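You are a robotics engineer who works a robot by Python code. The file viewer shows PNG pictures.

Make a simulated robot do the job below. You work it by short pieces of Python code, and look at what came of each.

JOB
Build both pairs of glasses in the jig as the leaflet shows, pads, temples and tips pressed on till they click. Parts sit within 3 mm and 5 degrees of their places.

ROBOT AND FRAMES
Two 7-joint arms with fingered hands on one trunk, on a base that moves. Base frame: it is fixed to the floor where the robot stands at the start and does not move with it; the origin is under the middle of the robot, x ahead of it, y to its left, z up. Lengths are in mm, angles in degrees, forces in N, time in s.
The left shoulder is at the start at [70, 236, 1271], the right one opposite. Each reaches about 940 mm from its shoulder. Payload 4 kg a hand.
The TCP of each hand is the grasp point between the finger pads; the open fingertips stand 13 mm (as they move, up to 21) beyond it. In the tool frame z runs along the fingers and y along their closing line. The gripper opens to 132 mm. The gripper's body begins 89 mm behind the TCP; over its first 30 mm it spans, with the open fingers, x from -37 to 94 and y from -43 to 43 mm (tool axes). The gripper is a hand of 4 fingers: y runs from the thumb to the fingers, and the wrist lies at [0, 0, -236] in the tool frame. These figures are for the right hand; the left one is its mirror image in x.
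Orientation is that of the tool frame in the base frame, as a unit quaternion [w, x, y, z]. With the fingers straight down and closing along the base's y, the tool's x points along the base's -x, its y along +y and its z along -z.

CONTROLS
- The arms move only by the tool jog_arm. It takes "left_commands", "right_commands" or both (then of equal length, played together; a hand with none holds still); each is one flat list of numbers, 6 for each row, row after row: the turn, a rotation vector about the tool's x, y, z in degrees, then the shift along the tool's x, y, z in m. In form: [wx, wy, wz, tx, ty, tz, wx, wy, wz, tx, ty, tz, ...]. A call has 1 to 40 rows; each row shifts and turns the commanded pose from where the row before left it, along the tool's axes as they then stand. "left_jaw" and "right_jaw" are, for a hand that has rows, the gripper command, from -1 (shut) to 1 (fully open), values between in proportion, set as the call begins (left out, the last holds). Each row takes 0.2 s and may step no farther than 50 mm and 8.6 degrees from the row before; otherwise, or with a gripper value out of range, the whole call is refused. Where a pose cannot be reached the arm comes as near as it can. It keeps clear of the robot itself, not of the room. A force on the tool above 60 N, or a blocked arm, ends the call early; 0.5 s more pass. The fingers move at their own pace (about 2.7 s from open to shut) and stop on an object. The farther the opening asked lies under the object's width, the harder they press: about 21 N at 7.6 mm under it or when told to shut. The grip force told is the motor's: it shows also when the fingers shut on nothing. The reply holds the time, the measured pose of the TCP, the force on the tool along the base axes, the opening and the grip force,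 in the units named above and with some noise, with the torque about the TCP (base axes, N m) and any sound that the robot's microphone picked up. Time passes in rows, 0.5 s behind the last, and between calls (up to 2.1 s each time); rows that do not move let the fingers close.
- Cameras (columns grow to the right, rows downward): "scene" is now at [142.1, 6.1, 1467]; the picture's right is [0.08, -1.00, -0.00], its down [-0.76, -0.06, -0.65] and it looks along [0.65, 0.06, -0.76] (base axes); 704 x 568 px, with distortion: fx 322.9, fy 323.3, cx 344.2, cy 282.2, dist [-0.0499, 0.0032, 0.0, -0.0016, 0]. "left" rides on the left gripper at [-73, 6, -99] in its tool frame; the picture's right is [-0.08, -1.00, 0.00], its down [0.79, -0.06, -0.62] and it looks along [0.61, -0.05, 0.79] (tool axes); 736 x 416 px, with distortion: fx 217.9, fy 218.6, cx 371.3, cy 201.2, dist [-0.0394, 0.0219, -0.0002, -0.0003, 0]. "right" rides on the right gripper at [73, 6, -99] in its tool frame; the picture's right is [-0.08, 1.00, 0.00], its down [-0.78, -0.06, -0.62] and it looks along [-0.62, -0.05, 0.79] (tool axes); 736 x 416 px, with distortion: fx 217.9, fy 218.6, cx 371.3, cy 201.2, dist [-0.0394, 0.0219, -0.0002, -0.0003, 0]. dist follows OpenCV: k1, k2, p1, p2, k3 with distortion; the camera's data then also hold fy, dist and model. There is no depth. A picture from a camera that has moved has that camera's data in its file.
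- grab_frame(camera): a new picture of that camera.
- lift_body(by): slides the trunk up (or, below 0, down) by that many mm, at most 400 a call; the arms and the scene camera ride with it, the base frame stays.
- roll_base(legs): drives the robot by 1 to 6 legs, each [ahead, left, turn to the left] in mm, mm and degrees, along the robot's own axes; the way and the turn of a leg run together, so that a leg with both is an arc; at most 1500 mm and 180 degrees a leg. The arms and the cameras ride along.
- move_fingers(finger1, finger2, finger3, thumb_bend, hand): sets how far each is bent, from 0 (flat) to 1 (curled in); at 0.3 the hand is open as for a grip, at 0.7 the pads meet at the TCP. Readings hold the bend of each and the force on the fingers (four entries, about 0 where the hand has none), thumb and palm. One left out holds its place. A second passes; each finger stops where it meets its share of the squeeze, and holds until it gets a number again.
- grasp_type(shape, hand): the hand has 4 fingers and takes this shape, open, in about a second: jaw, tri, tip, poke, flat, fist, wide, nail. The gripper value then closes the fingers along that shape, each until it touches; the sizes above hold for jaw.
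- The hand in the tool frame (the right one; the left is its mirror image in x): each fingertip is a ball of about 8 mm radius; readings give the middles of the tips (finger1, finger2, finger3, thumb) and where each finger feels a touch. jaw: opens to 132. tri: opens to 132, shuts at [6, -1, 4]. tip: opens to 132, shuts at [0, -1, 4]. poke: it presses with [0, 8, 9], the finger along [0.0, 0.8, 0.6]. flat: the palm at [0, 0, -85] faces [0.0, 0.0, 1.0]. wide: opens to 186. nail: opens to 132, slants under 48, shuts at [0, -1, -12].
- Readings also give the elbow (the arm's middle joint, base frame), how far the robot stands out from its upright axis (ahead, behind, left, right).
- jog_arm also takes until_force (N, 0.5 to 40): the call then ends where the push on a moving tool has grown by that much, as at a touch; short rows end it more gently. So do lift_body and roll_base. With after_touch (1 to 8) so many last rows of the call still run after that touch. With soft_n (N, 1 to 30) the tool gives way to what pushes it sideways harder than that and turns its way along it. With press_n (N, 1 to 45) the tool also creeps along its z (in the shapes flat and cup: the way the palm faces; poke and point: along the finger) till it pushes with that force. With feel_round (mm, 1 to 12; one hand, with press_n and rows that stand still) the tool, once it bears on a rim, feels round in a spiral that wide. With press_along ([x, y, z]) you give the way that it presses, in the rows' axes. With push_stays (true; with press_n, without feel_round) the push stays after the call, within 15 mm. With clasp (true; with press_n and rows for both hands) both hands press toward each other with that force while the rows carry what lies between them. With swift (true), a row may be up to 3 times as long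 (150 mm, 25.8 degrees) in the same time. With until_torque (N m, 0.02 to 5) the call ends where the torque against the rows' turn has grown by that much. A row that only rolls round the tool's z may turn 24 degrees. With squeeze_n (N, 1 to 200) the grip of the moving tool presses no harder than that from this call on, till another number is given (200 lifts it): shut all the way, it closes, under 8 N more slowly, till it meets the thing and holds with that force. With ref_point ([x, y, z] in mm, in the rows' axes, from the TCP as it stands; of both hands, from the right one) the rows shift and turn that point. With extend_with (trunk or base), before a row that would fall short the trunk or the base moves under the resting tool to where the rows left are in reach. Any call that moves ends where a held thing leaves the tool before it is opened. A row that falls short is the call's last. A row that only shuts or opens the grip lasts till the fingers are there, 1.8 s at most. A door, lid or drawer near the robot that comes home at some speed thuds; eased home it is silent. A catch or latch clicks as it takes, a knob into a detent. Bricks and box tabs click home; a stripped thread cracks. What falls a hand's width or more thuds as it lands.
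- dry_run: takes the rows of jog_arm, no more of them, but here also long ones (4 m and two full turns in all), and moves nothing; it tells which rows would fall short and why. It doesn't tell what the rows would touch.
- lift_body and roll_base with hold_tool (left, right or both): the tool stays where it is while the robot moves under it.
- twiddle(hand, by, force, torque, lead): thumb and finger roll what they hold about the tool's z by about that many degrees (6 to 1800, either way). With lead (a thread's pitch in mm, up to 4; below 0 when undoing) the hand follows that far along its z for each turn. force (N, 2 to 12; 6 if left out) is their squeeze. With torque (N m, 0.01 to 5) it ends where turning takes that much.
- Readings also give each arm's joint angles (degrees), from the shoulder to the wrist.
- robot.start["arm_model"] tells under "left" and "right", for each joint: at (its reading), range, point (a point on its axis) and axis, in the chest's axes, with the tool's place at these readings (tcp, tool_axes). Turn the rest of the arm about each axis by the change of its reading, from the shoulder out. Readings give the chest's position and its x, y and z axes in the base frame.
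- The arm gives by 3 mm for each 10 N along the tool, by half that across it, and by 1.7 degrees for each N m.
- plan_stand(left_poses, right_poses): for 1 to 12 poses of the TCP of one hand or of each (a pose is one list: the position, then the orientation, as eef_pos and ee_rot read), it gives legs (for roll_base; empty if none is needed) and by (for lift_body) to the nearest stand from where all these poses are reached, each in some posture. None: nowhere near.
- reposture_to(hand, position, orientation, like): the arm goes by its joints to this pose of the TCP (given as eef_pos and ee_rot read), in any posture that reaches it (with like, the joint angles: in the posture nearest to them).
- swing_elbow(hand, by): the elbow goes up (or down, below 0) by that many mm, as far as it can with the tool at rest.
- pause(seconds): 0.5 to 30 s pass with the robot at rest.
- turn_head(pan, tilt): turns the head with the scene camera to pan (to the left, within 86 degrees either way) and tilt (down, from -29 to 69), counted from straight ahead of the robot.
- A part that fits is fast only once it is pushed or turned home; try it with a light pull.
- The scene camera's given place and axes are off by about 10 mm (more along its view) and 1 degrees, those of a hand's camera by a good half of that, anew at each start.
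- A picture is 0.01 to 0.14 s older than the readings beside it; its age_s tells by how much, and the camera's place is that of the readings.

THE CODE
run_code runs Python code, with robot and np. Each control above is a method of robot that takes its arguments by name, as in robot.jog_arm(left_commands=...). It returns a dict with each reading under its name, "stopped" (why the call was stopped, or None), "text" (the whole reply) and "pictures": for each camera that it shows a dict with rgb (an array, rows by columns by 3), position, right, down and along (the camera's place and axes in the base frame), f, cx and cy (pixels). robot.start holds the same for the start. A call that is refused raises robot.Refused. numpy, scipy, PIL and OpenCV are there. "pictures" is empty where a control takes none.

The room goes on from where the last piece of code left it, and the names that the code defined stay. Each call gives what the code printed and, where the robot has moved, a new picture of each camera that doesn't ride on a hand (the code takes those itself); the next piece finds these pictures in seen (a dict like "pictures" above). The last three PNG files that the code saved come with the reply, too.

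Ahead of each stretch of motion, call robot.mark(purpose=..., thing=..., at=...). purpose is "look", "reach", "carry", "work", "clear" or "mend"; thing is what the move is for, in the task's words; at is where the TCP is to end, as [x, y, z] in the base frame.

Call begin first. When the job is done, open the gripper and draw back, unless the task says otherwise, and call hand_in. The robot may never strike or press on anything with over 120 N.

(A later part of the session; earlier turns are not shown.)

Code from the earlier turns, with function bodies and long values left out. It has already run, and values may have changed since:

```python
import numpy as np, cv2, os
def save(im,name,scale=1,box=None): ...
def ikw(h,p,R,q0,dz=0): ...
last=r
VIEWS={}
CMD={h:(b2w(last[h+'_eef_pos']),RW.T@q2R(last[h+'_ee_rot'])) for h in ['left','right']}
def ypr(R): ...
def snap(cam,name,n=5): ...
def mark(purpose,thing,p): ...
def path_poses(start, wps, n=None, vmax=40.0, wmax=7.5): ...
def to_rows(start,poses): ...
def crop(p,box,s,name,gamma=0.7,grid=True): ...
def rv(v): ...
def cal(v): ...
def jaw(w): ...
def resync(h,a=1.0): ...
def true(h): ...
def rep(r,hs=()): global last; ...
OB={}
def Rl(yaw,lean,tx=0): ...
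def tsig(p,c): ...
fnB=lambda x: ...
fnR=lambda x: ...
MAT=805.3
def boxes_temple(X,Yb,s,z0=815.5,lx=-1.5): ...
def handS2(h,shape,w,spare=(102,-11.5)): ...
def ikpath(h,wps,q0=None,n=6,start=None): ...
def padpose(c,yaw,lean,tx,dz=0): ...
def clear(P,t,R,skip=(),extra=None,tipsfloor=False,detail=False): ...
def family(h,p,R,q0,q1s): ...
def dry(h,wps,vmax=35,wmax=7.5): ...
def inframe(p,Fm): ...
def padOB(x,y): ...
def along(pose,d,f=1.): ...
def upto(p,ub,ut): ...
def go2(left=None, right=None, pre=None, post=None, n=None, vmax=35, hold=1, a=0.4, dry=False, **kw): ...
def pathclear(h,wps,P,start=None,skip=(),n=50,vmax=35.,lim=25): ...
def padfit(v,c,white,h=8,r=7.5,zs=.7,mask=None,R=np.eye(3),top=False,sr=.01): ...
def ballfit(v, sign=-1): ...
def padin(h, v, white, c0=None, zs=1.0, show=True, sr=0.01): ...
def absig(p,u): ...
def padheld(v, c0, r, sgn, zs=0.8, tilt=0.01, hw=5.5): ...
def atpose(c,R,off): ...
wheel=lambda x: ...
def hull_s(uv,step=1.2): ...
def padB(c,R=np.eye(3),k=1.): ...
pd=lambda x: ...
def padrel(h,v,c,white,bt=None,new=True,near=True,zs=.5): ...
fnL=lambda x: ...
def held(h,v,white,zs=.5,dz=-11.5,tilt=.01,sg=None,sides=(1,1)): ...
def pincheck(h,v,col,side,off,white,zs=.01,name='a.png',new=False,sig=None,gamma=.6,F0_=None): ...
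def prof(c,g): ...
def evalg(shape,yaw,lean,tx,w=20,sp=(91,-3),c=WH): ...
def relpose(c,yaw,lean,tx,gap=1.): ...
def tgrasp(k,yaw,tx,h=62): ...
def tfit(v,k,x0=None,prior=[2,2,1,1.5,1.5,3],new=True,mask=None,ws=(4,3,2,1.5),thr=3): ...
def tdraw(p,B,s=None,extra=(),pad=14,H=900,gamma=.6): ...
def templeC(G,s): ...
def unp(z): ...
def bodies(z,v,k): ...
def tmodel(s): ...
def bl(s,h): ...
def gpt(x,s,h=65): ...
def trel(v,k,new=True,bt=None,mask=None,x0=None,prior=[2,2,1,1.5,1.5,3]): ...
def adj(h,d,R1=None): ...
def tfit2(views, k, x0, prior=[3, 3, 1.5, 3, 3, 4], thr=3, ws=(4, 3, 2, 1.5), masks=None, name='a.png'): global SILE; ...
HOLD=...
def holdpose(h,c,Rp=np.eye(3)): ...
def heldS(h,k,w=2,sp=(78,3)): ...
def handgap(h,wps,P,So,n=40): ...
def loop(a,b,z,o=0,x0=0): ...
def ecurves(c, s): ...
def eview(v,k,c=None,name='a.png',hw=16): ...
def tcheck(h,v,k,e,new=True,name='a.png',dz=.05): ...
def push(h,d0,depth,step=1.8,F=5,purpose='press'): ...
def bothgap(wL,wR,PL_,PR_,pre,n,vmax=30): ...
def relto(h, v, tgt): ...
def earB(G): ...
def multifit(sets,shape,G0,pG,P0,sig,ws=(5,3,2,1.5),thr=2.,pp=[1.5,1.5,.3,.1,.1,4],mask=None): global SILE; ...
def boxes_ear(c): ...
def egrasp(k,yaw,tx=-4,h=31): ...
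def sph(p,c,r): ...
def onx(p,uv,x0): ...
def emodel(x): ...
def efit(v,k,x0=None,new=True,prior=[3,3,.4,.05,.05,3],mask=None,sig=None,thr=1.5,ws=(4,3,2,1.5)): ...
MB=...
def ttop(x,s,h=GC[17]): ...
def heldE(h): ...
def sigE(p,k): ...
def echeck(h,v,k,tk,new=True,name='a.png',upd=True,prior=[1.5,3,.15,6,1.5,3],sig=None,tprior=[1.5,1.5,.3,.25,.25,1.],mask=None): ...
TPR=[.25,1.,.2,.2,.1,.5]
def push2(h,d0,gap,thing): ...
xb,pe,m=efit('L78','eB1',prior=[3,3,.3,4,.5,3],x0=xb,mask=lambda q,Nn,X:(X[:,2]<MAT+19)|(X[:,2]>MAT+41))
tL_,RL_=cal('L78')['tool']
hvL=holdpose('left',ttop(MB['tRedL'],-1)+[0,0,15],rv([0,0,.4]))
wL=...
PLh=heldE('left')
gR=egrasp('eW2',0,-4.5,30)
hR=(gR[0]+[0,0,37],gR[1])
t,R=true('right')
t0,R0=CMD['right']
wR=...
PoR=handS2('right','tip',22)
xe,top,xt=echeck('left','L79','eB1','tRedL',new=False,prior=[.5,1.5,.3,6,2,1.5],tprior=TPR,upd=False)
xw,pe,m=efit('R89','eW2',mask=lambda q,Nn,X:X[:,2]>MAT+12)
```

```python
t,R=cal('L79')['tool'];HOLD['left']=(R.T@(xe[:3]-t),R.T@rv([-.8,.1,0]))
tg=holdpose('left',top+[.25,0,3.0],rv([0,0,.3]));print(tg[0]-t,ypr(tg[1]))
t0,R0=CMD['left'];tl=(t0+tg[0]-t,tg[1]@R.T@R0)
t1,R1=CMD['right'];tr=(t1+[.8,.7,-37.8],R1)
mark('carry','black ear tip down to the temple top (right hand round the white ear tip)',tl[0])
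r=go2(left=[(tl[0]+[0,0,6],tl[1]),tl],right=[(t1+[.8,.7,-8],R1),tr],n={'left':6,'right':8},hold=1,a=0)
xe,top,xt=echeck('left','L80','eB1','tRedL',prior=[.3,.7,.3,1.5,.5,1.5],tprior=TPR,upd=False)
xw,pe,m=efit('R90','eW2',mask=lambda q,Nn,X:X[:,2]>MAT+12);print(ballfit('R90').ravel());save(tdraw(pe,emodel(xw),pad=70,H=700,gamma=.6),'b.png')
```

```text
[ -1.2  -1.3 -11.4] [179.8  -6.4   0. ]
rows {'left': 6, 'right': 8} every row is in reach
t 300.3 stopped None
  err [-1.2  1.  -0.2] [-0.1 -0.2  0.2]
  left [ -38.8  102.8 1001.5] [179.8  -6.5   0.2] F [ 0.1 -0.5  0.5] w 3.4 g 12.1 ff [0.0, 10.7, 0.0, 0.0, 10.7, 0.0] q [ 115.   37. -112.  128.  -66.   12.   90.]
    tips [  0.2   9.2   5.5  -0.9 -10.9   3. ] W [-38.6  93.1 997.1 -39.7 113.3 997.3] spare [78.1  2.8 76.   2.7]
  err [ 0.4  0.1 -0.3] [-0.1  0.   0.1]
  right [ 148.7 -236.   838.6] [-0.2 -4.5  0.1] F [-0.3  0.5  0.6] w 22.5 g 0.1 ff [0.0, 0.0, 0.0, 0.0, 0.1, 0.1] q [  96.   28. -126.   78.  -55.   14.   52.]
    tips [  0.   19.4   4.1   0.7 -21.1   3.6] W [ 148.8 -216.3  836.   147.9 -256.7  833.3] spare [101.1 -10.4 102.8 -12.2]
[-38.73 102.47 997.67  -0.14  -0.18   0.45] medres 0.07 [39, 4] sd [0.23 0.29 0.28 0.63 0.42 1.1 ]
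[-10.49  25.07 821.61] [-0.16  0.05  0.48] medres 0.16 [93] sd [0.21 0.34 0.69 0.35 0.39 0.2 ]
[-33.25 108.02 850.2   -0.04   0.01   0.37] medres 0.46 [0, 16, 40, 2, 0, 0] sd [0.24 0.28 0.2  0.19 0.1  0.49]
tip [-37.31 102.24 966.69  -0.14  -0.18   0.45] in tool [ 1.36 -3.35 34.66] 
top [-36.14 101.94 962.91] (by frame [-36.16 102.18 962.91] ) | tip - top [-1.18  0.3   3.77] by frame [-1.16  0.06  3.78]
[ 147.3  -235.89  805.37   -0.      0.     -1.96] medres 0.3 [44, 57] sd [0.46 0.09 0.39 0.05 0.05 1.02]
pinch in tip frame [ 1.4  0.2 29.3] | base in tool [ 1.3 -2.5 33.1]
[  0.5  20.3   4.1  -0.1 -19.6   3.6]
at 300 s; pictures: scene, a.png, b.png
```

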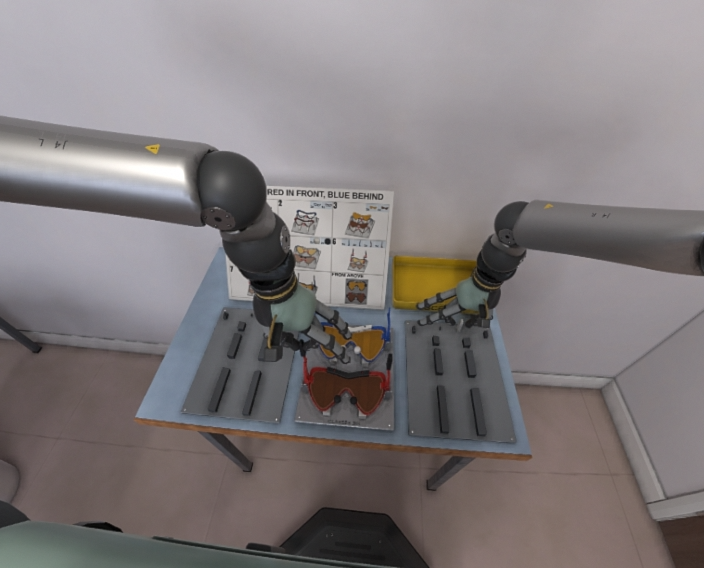

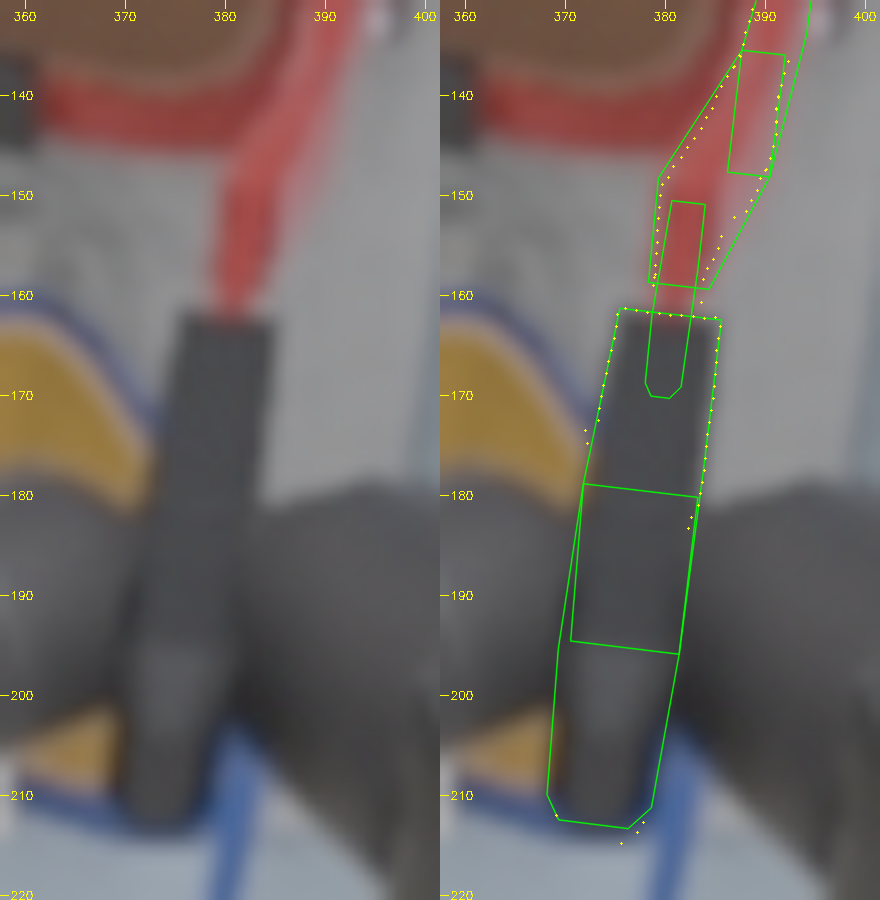

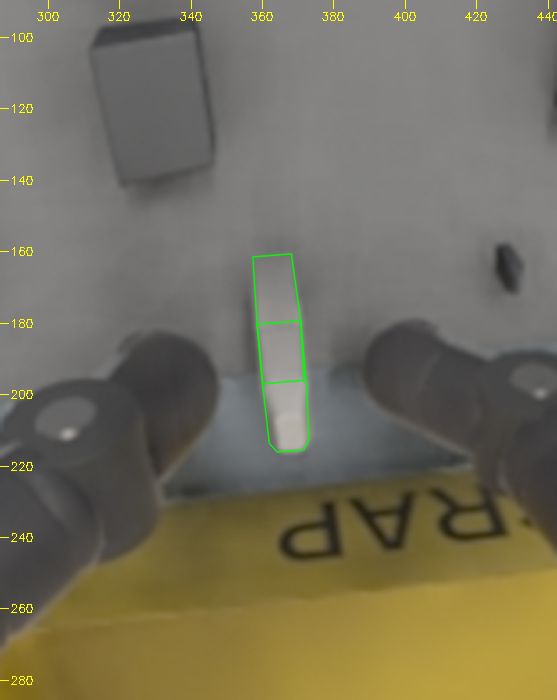

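```python
t0,R0=CMD['left'];poses=[(t0+[.6,-.05,-.3],R0),(t0+[1.15,-.1,-.6],R0)]
rows=np.vstack([to_rows(CMD['left'],poses),np.zeros((3,6))]);CMD['left']=poses[-1]
t1,R1=CMD['right'];rowsR=np.vstack([to_rows(CMD['right'],[(t1+[-.9,0,0],R1)]),np.zeros((4,6))]);CMD['right']=(t1+[-.9,0,0],R1)
r=robot.jog_arm(right_commands=rowsR.ravel().tolist(),left_commands=rows.ravel().tolist(),right_jaw=-1,squeeze_n=12);rep(r,('left','right'))
print(r['right_finger forces'],r['right_fingertips'],r.get('right_touch'))
xe,top,xt=echeck('left','L81','eB1','tRedL',prior=[.3,.7,.3,1.5,.5,1.5],tprior=TPR,upd=False)
```

```text
t 302.8 stopped None
  left [ -37.7  102.4 1001.9] [179.9  -6.5   0.2] F [ 0.7 -0.7 -0.7] w 3.4 g 12.4
  right [ 147.2 -236.6  839. ] [-0.3 -4.5  0. ] F [0.4 0.8 0. ] w 3.1 g 12.6
[0.0, 10.8, 0.1, 0.0, 10.8, 0.1] [[22.9, 87.7, -1.6], [0.6, 9.6, 5.8], [-23.3, 78.3, 3.0], [-0.5, -10.6, 2.7]] [None, [-0.2, 3.8, 5.3], None, [-0.2, -4.1, 4.3]]
[-37.58 102.14 998.08  -0.5   -0.13   0.84] medres 0.09 [39, 9] sd [0.23 0.27 0.27 0.59 0.41 1.12]
[-10.78  24.75 822.24] [-0.18  0.06  0.49] medres 0.16 [92] sd [0.21 0.33 0.68 0.35 0.39 0.2 ]
[-33.56 107.73 850.8   -0.05   0.     0.44] medres 0.66 [0, 16, 41, 4, 0, 0] sd [0.24 0.28 0.2  0.18 0.1  0.49]
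tip [-36.2  101.72 967.1   -0.5   -0.13   0.84] in tool [ 1.37 -3.27 34.62] 
top [-36.45 101.65 963.52] (by frame [-36.46 101.87 963.51] ) | tip - top [0.25 0.07 3.59] by frame [ 0.26 -0.15  3.59]
at 303 s; pictures: scene, a.png
```

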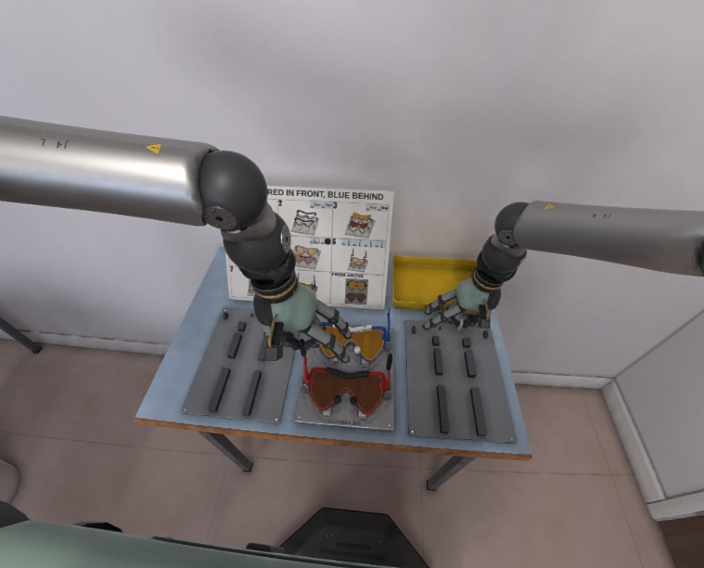

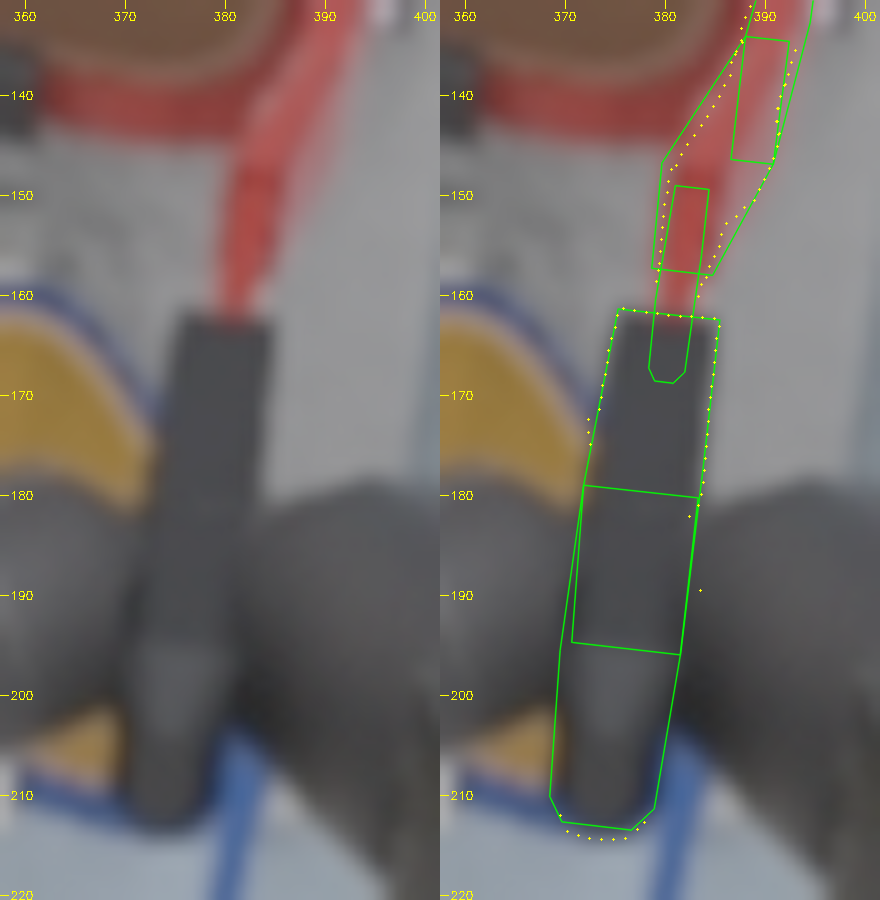

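```python
r=push2('left',[0,0],3.6,'press the black ear tip onto the red left temple')
xe,top,xt=echeck('left','L82','eB1','tRedL',prior=[.3,.7,.3,1.5,.5,1.5],tprior=TPR,upd=False)
xw,pe,m=efit('R91','eW2',prior=[3,3,.3,4,.5,3],x0=xw);save(tdraw(pe,emodel(xw),pad=30,H=700,gamma=.6),'b.png')
```

```text
t 303.9 stopped None
  left [-37.9 102.3 990.5] [179.9  -6.5   0.1] F [0.1 1.  1.6] w 3.3 g 12.6
t 305.7 stopped None
  left [-36.9 101.6 974.2] [179.9  -6.5   0.2] F [-0.8  0.6  8.6] w 4.0 g 11.7
  >> heard: snap
[0.0, 13.0, 0.1, 0.0, 14.0, 0.0] [[-23.1, 77.1, 3.2], [-0.7, 7.6, 4.9], [23.4, 76.0, 2.7], [-0.9, -10.9, 3.0]] [None, [0.1, 2.9, 3.6], None, [0.0, -4.1, 4.2]]
[-36.77 101.33 970.38   0.14  -0.14   0.37] medres 0.1 [40, 8] sd [0.23 0.3  0.28 0.66 0.42 1.1 ]
[-10.41  24.44 822.1 ] [-0.17  0.1   0.49] medres 0.19 [94] sd [0.2  0.32 0.61 0.34 0.38 0.19]
[-33.13 107.36 850.7   -0.04   0.01   0.39] medres 0.46 [0, 20, 24, 0, 0, 0] sd [0.24 0.26 0.2  0.19 0.1  0.49]
tip [-35.38 101.25 939.4    0.14  -0.14   0.37] in tool [ 1.35 -3.61 34.59] 
top [-36.01 101.27 963.42] (by frame [-36.07 101.55 963.41] ) | tip - top [  0.62  -0.02 -24.02] by frame [  0.68  -0.31 -24.01]
[ 147.45 -236.16  805.4    -1.79    0.16   -1.66] medres 0.16 [62, 54] sd [0.31 0.14 0.29 0.34 0.44 0.87]
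pinch in tip frame [-0.7 -0.9 29.9] | base in tool [-0.6 -2.3 33.7]
at 306 s; pictures: scene, a.png, b.png
```

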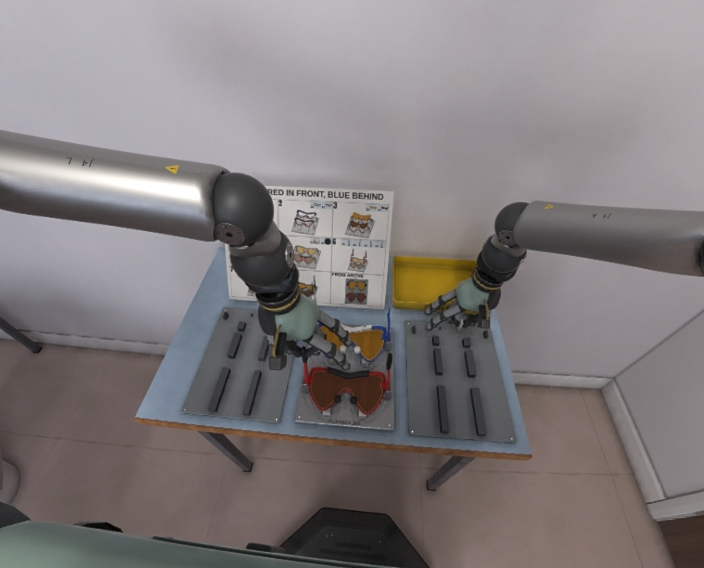

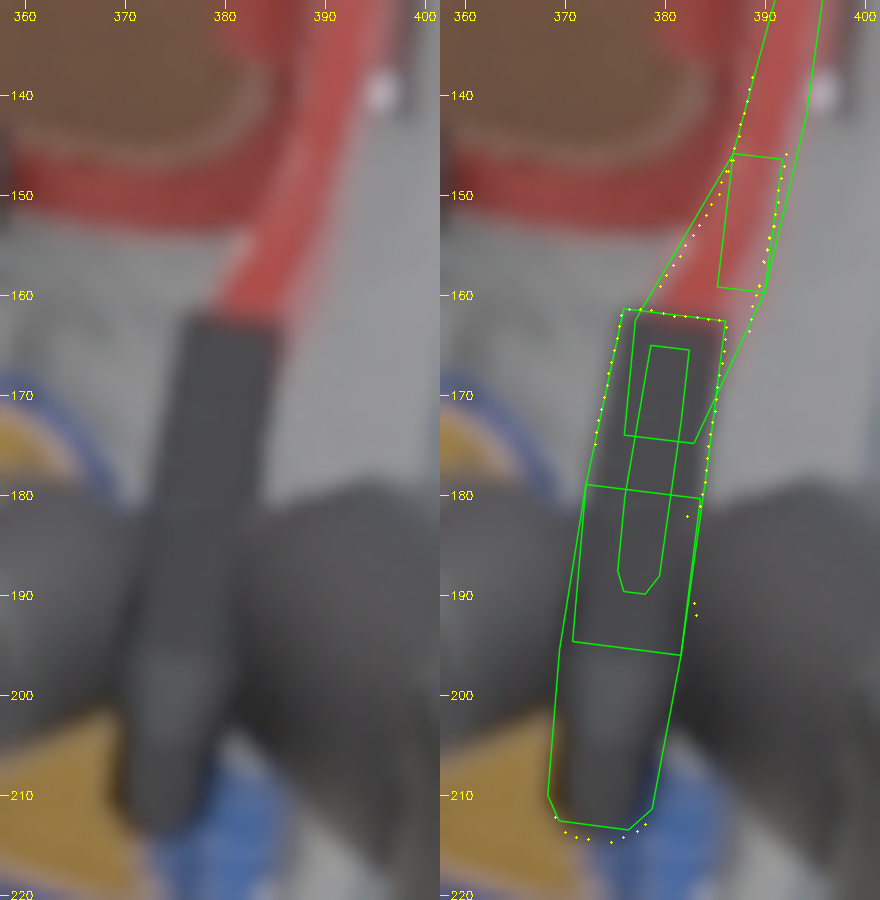

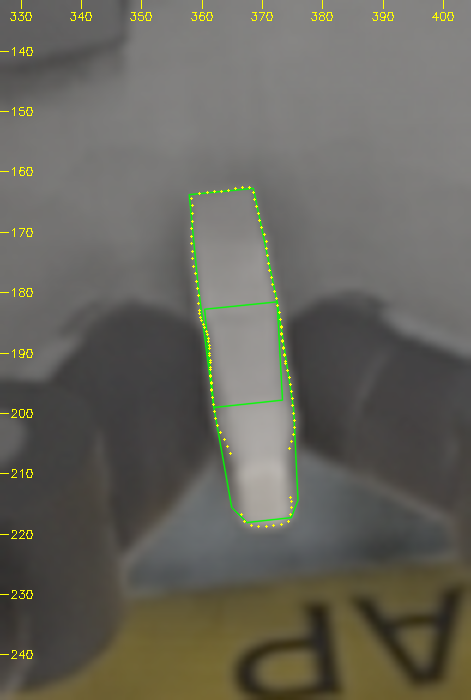

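```python
OB['cRedL']=boxes_ear(np.array([-35.8,101.6,938.5]));OB.pop('eW2',None)
tR_,RR_=cal('R91')['tool'];HOLD['right']=(np.array([-.6,-2.4,33.7]),RR_.T@rv([-1.8,0,-.8]))
MB['tBlueR'][:2]=[85.7,-57.9]
hvR=holdpose('right',ttop(MB['tBlueR'],1)+[0,0,15],rv([0,0,.4]));print(hvR[0],ypr(hvR[1]))
resync('right',.7)
t0,R0=CMD['right']
wR=[(t0+[0,0,14],R0),(t0+[0,0,55],R0),(np.array([138,-215,985.]),R0),(np.array([110,-140,1026.]),hvR[1]),(np.array([88,-68,1029.]),hvR[1]),hvR]
PRh=heldE('right');pathclear('right',wR,PRh,n=100,lim=45);ikpath('right',wR+[holdpose('right',ttop(MB['tBlueR'],1,88))])
t,R=true('left');t0,R0=CMD['left'];CMD['left']=(np.r_[t[:2],t[2]-2.5],R0);t0,R0=CMD['left']
wL=[(t0+[0,0,30],R0),(t0+[0,4,60],R0),(np.array([-55,230,1050.]),R0),(np.array([-80,330,1050.]),R0)]
for w in [22,70,132]: pathclear('left',wL,handS2('left','tip',w),n=60,lim=45)
ikpath('left',wL)
bothgap(wL,wR,handS2('left','tip',60),PRh,{'left':3,'right':2},{'left':14,'right':20})
go2(left=wL,right=wR,pre={'left':3,'right':2},n={'left':14,'right':20},vmax=30,dry=True)
```

```text
[  82.1  -53.1 1012.1] [ 0.9 -6.3 -0. ]
right clear: {'mat': (0.2, 'part', 0), 'trayB': (18.0, 'spare', 0), 'scrap': (23.7, 'spare', 0), 'pegs': (24.4, 'spare', 0), 'mBlueR': (13.7, 'part', 99)}
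[ 147. -236.  853.] [-0.2 -4.5 -0. ] q [  90.   32. -110.   75.  -67.    8.   45.] err 0.0 margin 17
[ 147. -236.  894.] [-0.2 -4.5 -0. ] q [  96.   33. -113.   79.  -68.   12.   47.] err 0.0 margin 16
[ 138. -215.  985.] [-0.2 -4.5 -0. ] q [ 109.   31. -118.   86.  -70.   20.   55.] err 0.0 margin 14
[ 110. -140. 1026.] [ 0.9 -6.3 -0. ] q [ 115.   26. -116.   93.  -68.   24.   66.] err 0.0 margin 16
[  88.  -68. 1029.] [ 0.9 -6.3 -0. ] q [ 115.   19. -114.   94.  -66.   24.   76.] err 0.0 margin 18
[  82.  -53. 1012.] [ 0.9 -6.3 -0. ] q [ 113.   17. -113.   94.  -65.   22.   77.] err 0.0 margin 19
[ 82. -53. 972.] [ 0.5 -6.3 -0. ] q [ 107.   17. -113.   93.  -65.   17.   77.] err 0.0 margin 19
left clear: {'cRedL': (7.4, 'tipF', 0), 'mRedL': (8.8, 'tipT', 0)}
left clear: {'cRedL': (31.4, 'tipF', 0), 'mRedL': (32.2, 'tipT', 0)}
left clear: {}
[ -37.  102. 1002.] [180.   -6.3   0. ] q [ 115.   36. -112.  126.  -66.   13.   89.] err 0.0 margin 18
[ -37.  106. 1032.] [180.   -6.3   0. ] q [ 120.   37. -112.  126.  -67.   17.   89.] err 0.0 margin 17
[ -55.  230. 1050.] [180.   -6.3   0. ] q [ 129.   58. -118.  131.  -75.   21.   72.] err 0.0 margin 9
[ -80.  330. 1050.] [180.   -6.3   0. ] q [ 141.   74. -129.  130.  -84.   20.   53.] err 8.9 margin 0
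gaps [231, 231, 229, 229, 228, 232, 235, 241, 251, 265, 280, 290, 294, 296, 299, 298, 288, 268, 250, 235, 227, 224]
rows {'left': 17, 'right': 22} every row is in reach
at 306 s; pictures: scene
```

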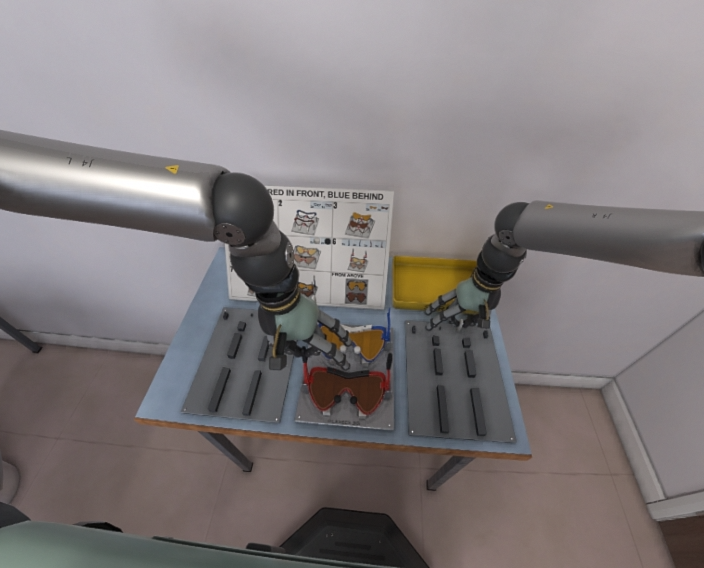

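```python
best=None
for lean in [-12,0,12]:
    w_=[(t0+[0,0,30],R0),(t0+[0,4,56],R0),(np.array([-30,220,1038.]),Rl(180,lean/2,-8)),(np.array([-20,320,1030.]),Rl(180,lean,-10))]
    q=np.array(last['left_joint angles'],float);mm=99
    for pp,RR in path_poses(CMD['left'],w_,24): q,e,m=ikw('left',pp,RR,q);mm=min(mm,m)
    print(lean,mm,q.round())
    if best is None or mm>best[0]+.5: best=(mm,w_)
wL=best[1]
mark('carry','white ear tip to the blue right temple (left hand draws back)',hvR[0])
r=go2(left=wL,right=wR,pre={'left':3,'right':2},n={'left':14,'right':20},vmax=30,hold=1,left_jaw=1)
snap('right','R92',10)
save(np.hstack([crop(VIEWS[v],[330,95,400,225],7,None,.7) for v in ['R91','R92']]),'c.png')
xe,top,xt=echeck('right','R92','eW2','tBlueR',new=False,prior=[.3,1.,.3,3,.5,1.5],tprior=TPR,upd=False)
```

```text
-12 3.8976570709993297 [ 128.   58. -130.  107.  -80.   32.   42.]
0 4.300712247809457 [ 126.   69. -121.  118.  -80.   19.   48.]
12 5.123429837457508 [ 118.   79. -108.  128.  -79.    7.   51.]
rows {'left': 17, 'right': 22} every row is in reach
t 314.2 stopped None
  err [ 0.   2.2 -2.1] [-0.   0.1 -0.1]
  left [ -20.   322.2 1027.9] [180.   -9.9  11.9] F [0.5 0.4 0.8] w 132.1 g 0.0 ff [0.0, 0.0, 0.0, 0.0, 0.0, 0.1] q [ 124.   80. -115.  129.  -77.    7.   51.]
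    tips [  0.4  73.4   4.9   0.3 -75.8   4.4] W [ -18.6  249.1 1035.8  -18.7  396.1 1010.7] spare [103.4 -12.4 102.3 -11.8]
  err [ 0.7  1.5 -0.9] [-0.1  0.2  0.1]
  right [  82.8  -51.6 1011.1] [ 0.9 -6.1  0.1] F [1.1 0.4 0.1] w 3.4 g 11.9 ff [0.0, 10.8, 0.0, 0.0, 10.8, 0.1] q [ 110.   18. -110.   94.  -69.   20.   77.]
    tips [  0.6   9.6   5.8  -0.5 -10.6   2.7] W [  82.   -41.4 1006.4   83.5  -61.8 1007.3] spare [78.9  2.4 77.3  3.9]
[  82.68  -50.56 1007.19   -1.56    0.21    0.28] medres 0.21 [49, 3] sd [0.23 0.3  0.28 0.71 0.43 1.02]
[107.33  25.25 821.66] [0.01 0.06 0.26] medres 0.16 [92] sd [0.21 0.33 0.69 0.35 0.39 0.2 ]
[ 85.63 -57.77 850.46  -0.08  -0.     0.25] medres 0.42 [0, 9, 26, 15, 0, 0] sd [0.24 0.3  0.2  0.17 0.1  0.49]
tip [ 83.16 -50.49 977.29  -1.56   0.21   0.28] in tool [-0.4  -2.49 33.76] 
top [ 82.66 -51.47 963.17] (by frame [ 82.67 -52.12 963.18] ) | tip - top [ 0.5   0.97 14.12] by frame [ 0.5   1.62 14.11]
at 314 s; pictures: scene, c.png, a.png
```

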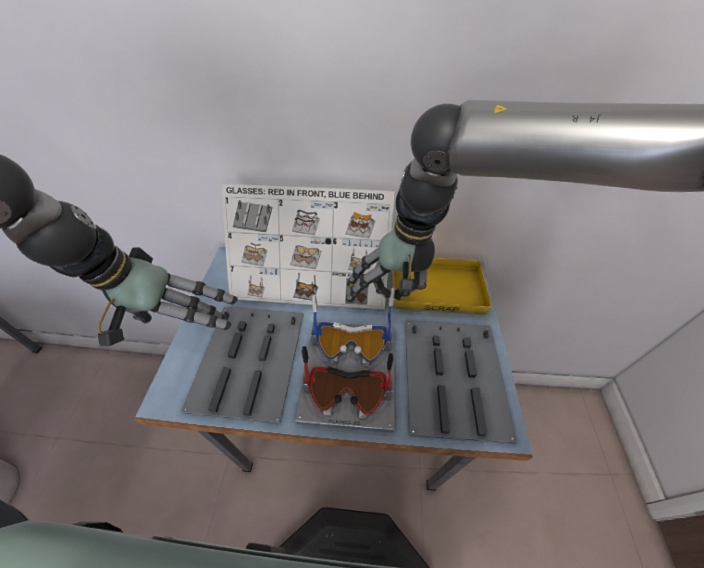

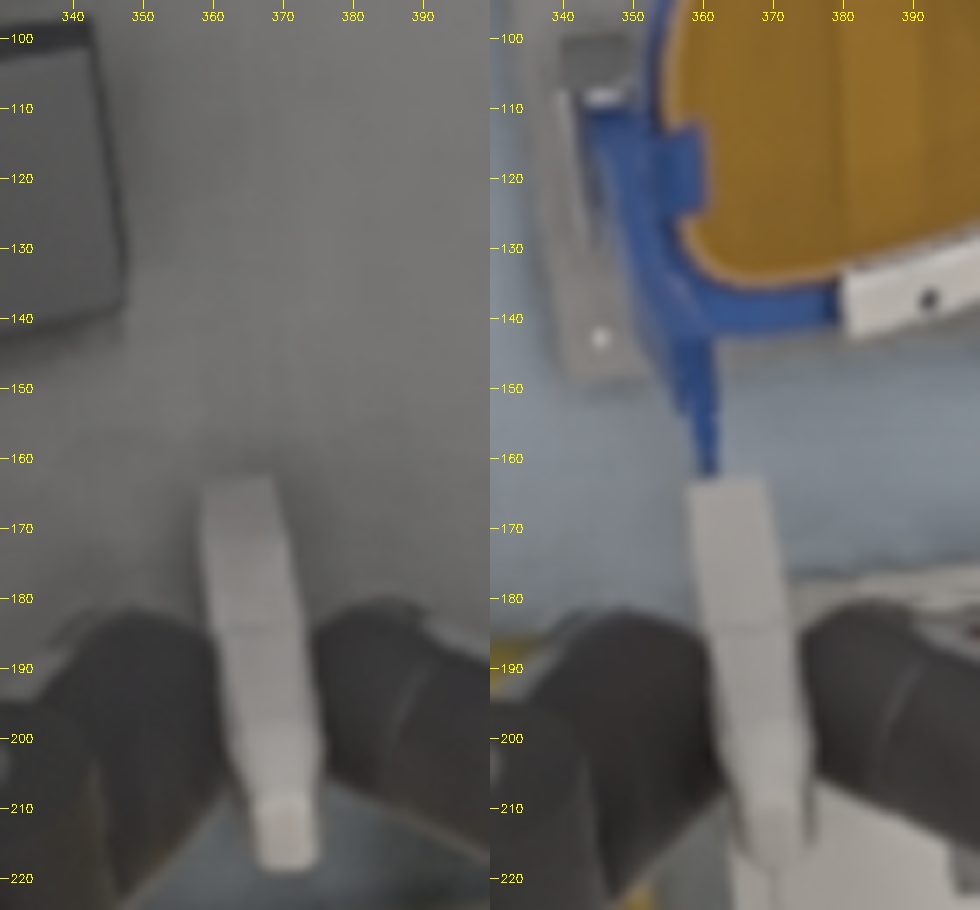

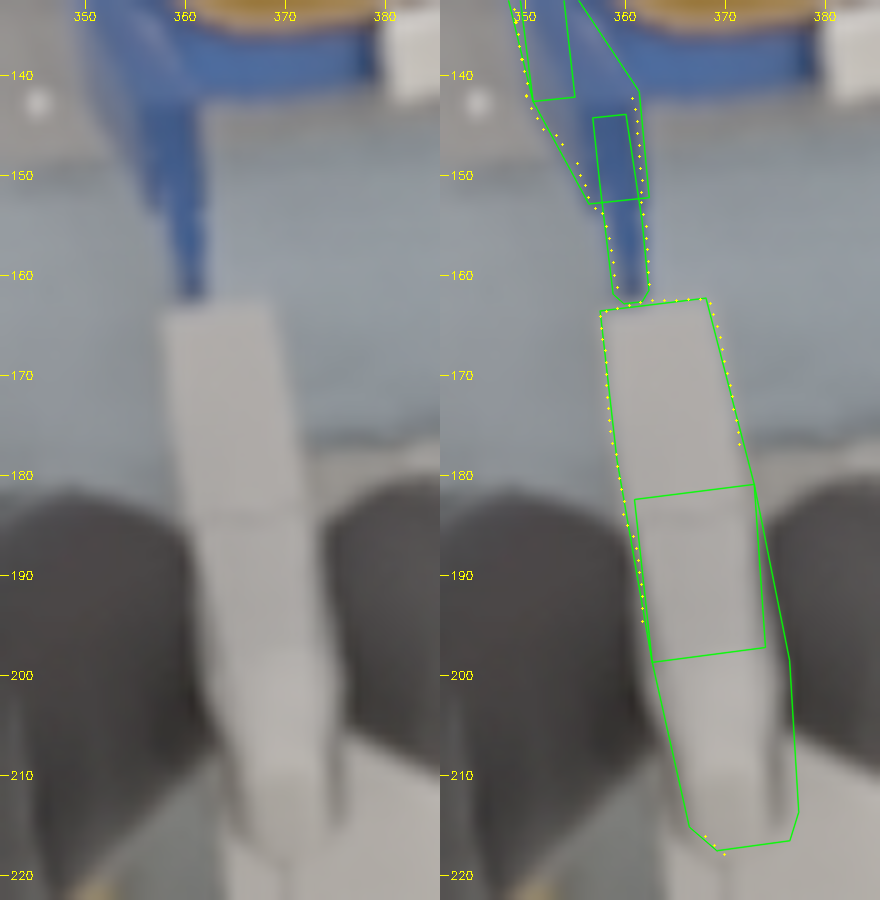

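```python
t0,R0=CMD['right'];tr=(t0+[-.2,-.9,-11.],R0)
mark('carry','white ear tip down to the temple top',tr[0])
r=go2(right=[(tr[0]+[0,0,6],R0),tr],n={'right':4},hold=1,a=0)
xe,top,xt=echeck('right','R93','eW2','tBlueR',prior=[.3,.7,.3,.4,.5,1.5],tprior=TPR,upd=False)
```

```text
rows {'right': 4} every row is in reach
t 315.5 stopped None
  err [ 0.4 -1.  -0.7] [-0.1  0.1  0. ]
  right [  82.6  -54.4 1000. ] [ 0.9 -6.1  0.1] F [-0.3  0.6  0.6] w 3.4 g 12.1 ff [0.0, 10.9, 0.1, 0.1, 10.7, 0.0] q [ 109.   18. -110.   94.  -68.   18.   76.]
    tips [  0.6   9.6   5.8  -0.5 -10.6   2.7] W [ 81.8 -44.3 995.3  83.2 -64.7 996.2] spare [78.9  2.4 77.3  3.9]
[ 82.45 -53.82 996.08  -0.34   0.23   0.29] medres 0.26 [49, 4] sd [0.22 0.19 0.27 0.37 0.41 1.03]
[106.42  24.61 821.68] [0.05 0.06 0.29] medres 0.22 [94] sd [0.2  0.33 0.67 0.35 0.39 0.2 ]
[ 84.76 -58.62 850.43  -0.02  -0.     0.3 ] medres 0.28 [0, 10, 29, 6, 0, 0] sd [0.24 0.28 0.2  0.18 0.1  0.49]
tip [ 82.92 -53.12 966.19  -0.34   0.23   0.29] in tool [-0.39 -2.3  33.77] 
top [ 81.78 -52.45 963.14] (by frame [ 81.79 -52.78 963.15] ) | tip - top [ 1.14 -0.67  3.05] by frame [ 1.13 -0.33  3.04]
at 316 s; pictures: scene, a.png
```

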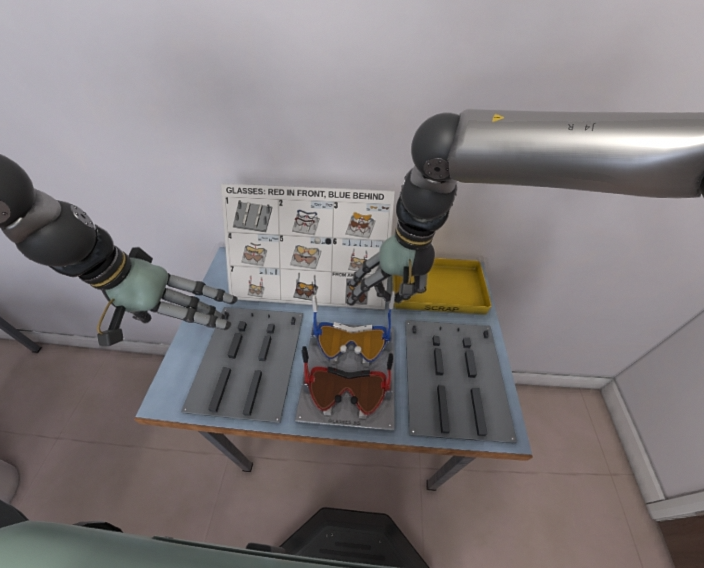

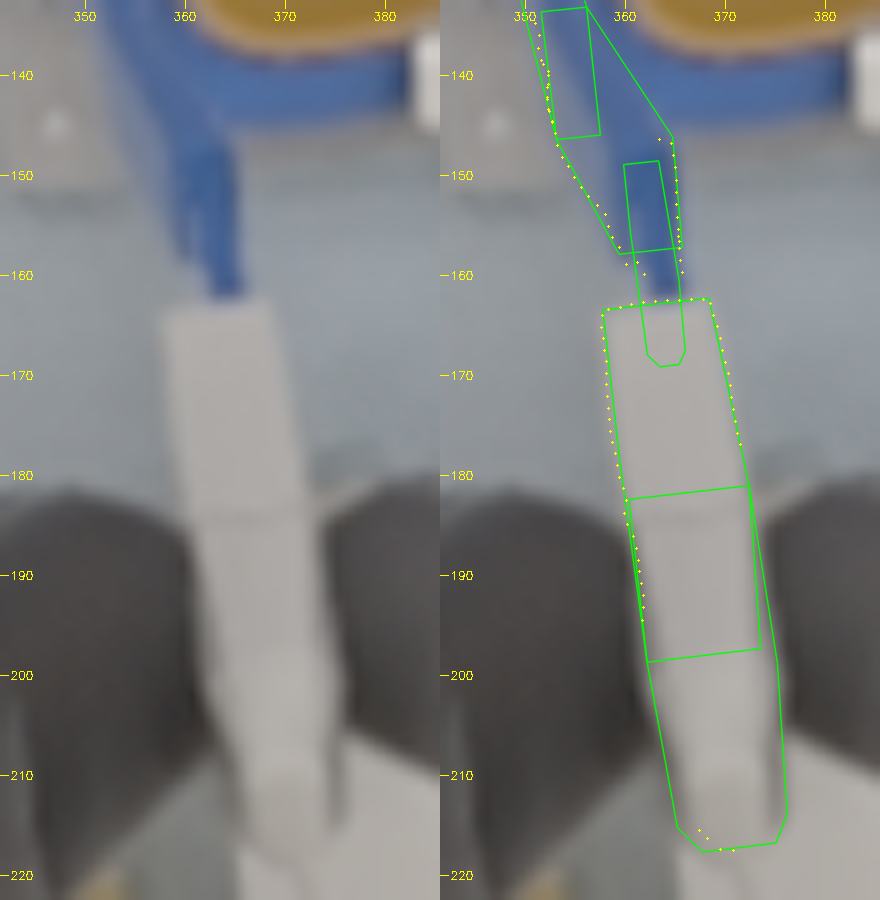

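```python
t0,R0=CMD['right'];poses=[(t0+[-.3,.35,0],R0),(t0+[-.6,.7,0],R0)]
r=robot.jog_arm(right_commands=to_rows(CMD['right'],poses).ravel().tolist());CMD['right']=poses[-1];rep(r,('right',))
xe,top,xt=echeck('right','R94','eW2','tBlueR',prior=[.3,.7,.3,.4,.5,1.5],tprior=TPR,upd=False)
```

```text
t 316.3 stopped None
  right [  82.3  -52.6 1000. ] [ 0.9 -6.   0. ] F [0.6 0.6 0.5] w 3.4 g 11.9
[ 82.17 -52.02 996.05  -0.39   0.16   0.3 ] medres 0.28 [49, 4] sd [0.23 0.19 0.27 0.37 0.42 1.04]
[107.25  25.5  821.83] [0.03 0.08 0.27] medres 0.2 [92] sd [0.21 0.33 0.67 0.35 0.39 0.21]
[ 85.56 -57.54 850.61  -0.    -0.     0.31] medres 0.33 [0, 10, 28, 3, 0, 0] sd [0.25 0.29 0.2  0.18 0.1  0.49]
tip [ 82.68 -51.34 966.16  -0.39   0.16   0.3 ] in tool [-0.39 -2.29 33.78] 
top [ 82.57 -51.4  963.32] (by frame [ 82.61 -51.89 963.33] ) | tip - top [0.11 0.06 2.84] by frame [0.07 0.55 2.83]
at 316 s; pictures: scene, a.png
```

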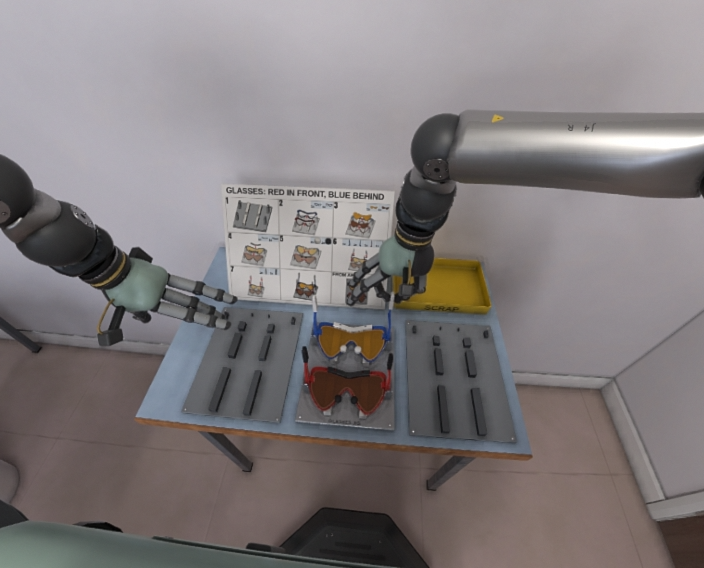

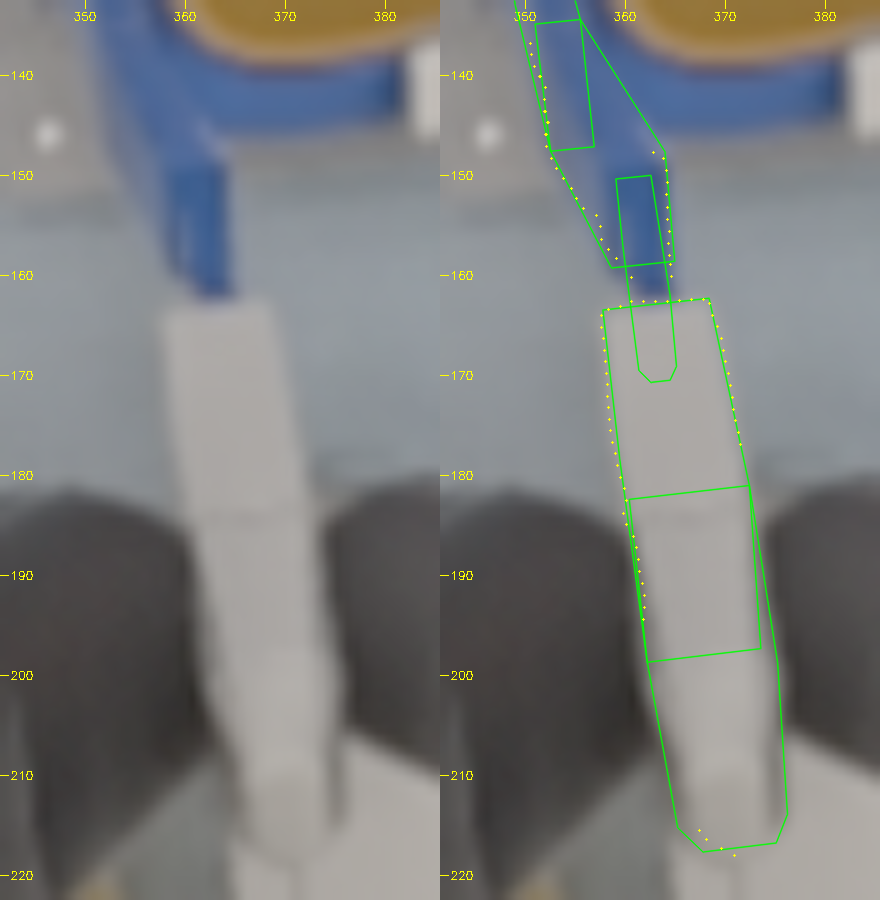

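```python
r=push2('right',[0,0],2.8,'press the white ear tip onto the blue right temple')
xe,top,xt=echeck('right','R95','eW2','tBlueR',prior=[.3,.7,.3,.4,.5,1.5],tprior=TPR,upd=False)
```

```text
t 317.5 stopped None
  right [ 81.8 -54.  990.4] [ 0.9 -6.   0. ] F [0.  0.2 0.5] w 3.0 g 11.7
t 319.6 stopped None
  right [ 83.  -53.3 972.7] [ 1.  -6.1 -0.2] F [0.2 0.6 6.4] w 3.0 g 11.5
  >> heard: snap
[0.1, 12.6, 0.0, 0.0, 12.4, 0.1] [[23.3, 78.1, 3.9], [0.6, 9.6, 5.8], [-23.1, 77.3, 3.9], [-0.5, -10.6, 2.7]] [None, [-0.6, 4.0, 3.8], None, [-1.1, -4.3, 4.1]]
[ 83.   -52.71 968.78  -0.35  -0.06   0.21] medres 0.21 [49, 4] sd [0.23 0.19 0.28 0.36 0.42 1.04]
[107.86  24.93 821.55] [0.03 0.11 0.34] medres 0.17 [94] sd [0.19 0.32 0.59 0.33 0.38 0.19]
[ 86.34 -58.62 850.36   0.03   0.01   0.38] medres 0.45 [0, 12, 22, 0, 0, 0] sd [0.24 0.28 0.2  0.19 0.1  0.49]
tip [ 83.62 -52.01 938.9   -0.35  -0.06   0.21] in tool [-0.5  -2.3  33.72] 
top [ 83.37 -52.53 963.08] (by frame [ 83.33 -52.48 963.07] ) | tip - top [  0.26   0.52 -24.18] by frame [  0.29   0.47 -24.17]
at 320 s; pictures: scene, a.png
```

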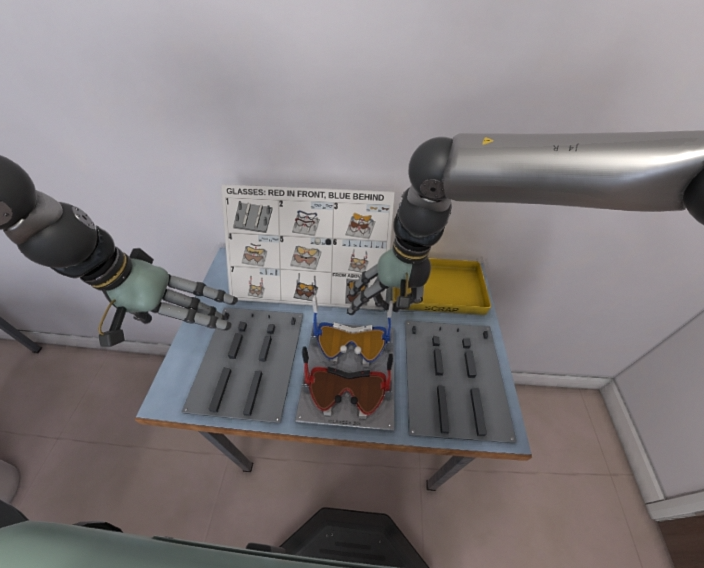

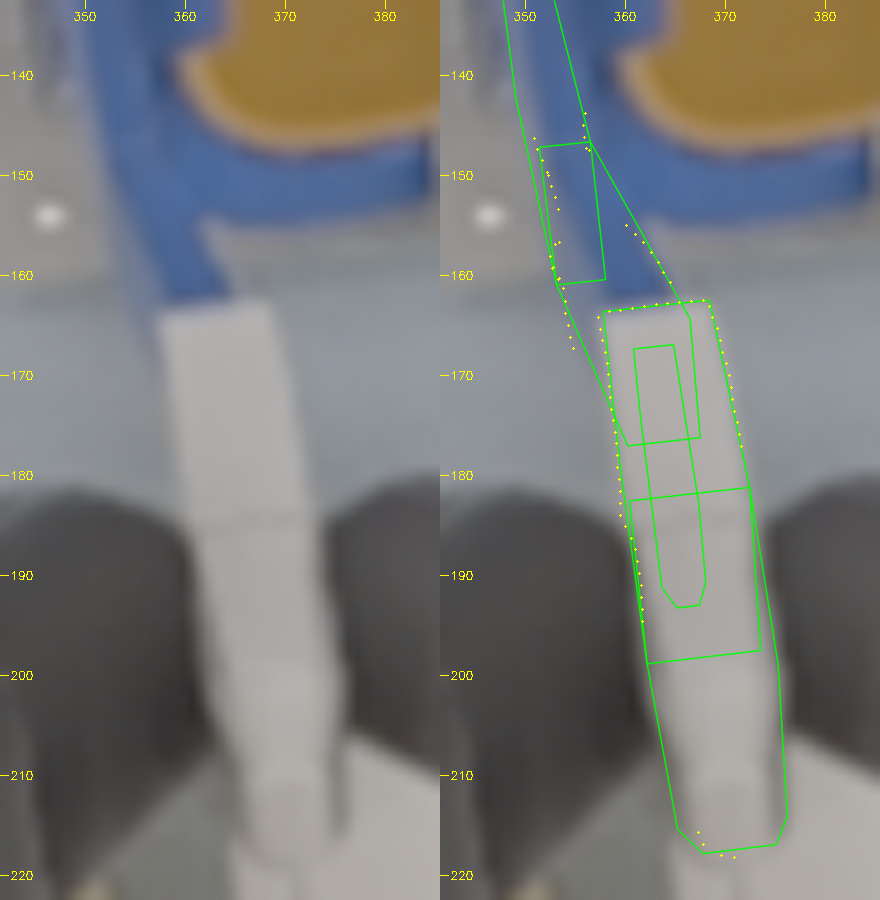

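```python
OB['cBlueR']=boxes_ear(np.array([83.3,-52.4,938.5]))
t,R=true('right');t0,R0=CMD['right'];CMD['right']=(np.r_[t[:2],t[2]-2],R0);t0,R0=CMD['right']
wR=[(t0+[0,0,30],R0),(t0+[0,-4,58],R0),(np.array([45,-175,1038.]),Rl(0,-5,-8)),(np.array([-5,-275,1030.]),Rl(0,-10,-10))]
for w in [22,70,132]: pathclear('right',wR,handS2('right','tip',w),n=60,lim=45)
ikpath('right',wR)
mark('clear','let go of the white ear tip and draw back',wR[-1][0])
r=go2(right=wR,pre={'right':3},n={'right':14},vmax=30,hold=1,right_jaw=1)
s=snap('scene','S43',10);a=snap('right','R96',10);b=snap('left','L83',10)
crop(s,[270,270,430,440],6,'a.png',.75,False)
save(np.vstack([crop(b,[0,0,736,416],1.7,None,.7,False),crop(a,[0,0,736,416],1.7,None,.7,False)]),'b.png')
```

```text
right clear: {'cBlueR': (6.4, 'tipF', 0), 'mBlueR': (9.6, 'tipF', 0)}
right clear: {'cBlueR': (30.4, 'tipF', 0), 'mBlueR': (33.3, 'tipF', 0)}
right clear: {}
[  83.  -53. 1001.] [ 0.9 -6.2  0. ] q [ 111.   17. -113.   94.  -65.   21.   77.] err 0.0 margin 19
[  83.  -57. 1029.] [ 0.9 -6.2  0. ] q [ 115.   17. -114.   94.  -66.   24.   77.] err 0.0 margin 18
[  45. -175. 1038.] [ 0. -8. -5.] q [ 118.   41. -113.  115.  -68.   15.   74.] err 0.0 margin 16
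[  -5. -275. 1030.] [  0. -10. -10.] q [ 119.   65. -111.  129.  -73.    8.   65.] err 0.0 margin 11
rows {'right': 17} every row is in reach
t 327.4 stopped None
  err [-1.4 -2.  -0.8] [0.4 0.1 0.3]
  right [  -6.4 -277.  1029.2] [ 0.4 -9.9 -9.7] F [ 0.2 -0.6 -0.2] w 131.2 g 0.1 ff [0.0, 0.1, 0.1, 0.0, 0.0, 0.0] q [ 120.   66. -113.  130.  -72.    7.   65.]
    tips [  0.2  74.5   5.   -0.7 -76.2   2.7] W [  -6.2 -202.8 1037.1   -4.7 -351.6 1013.5] spare [102.6 -12.  102.  -12.3]
at 327 s; pictures: scene, a.png, b.png
```

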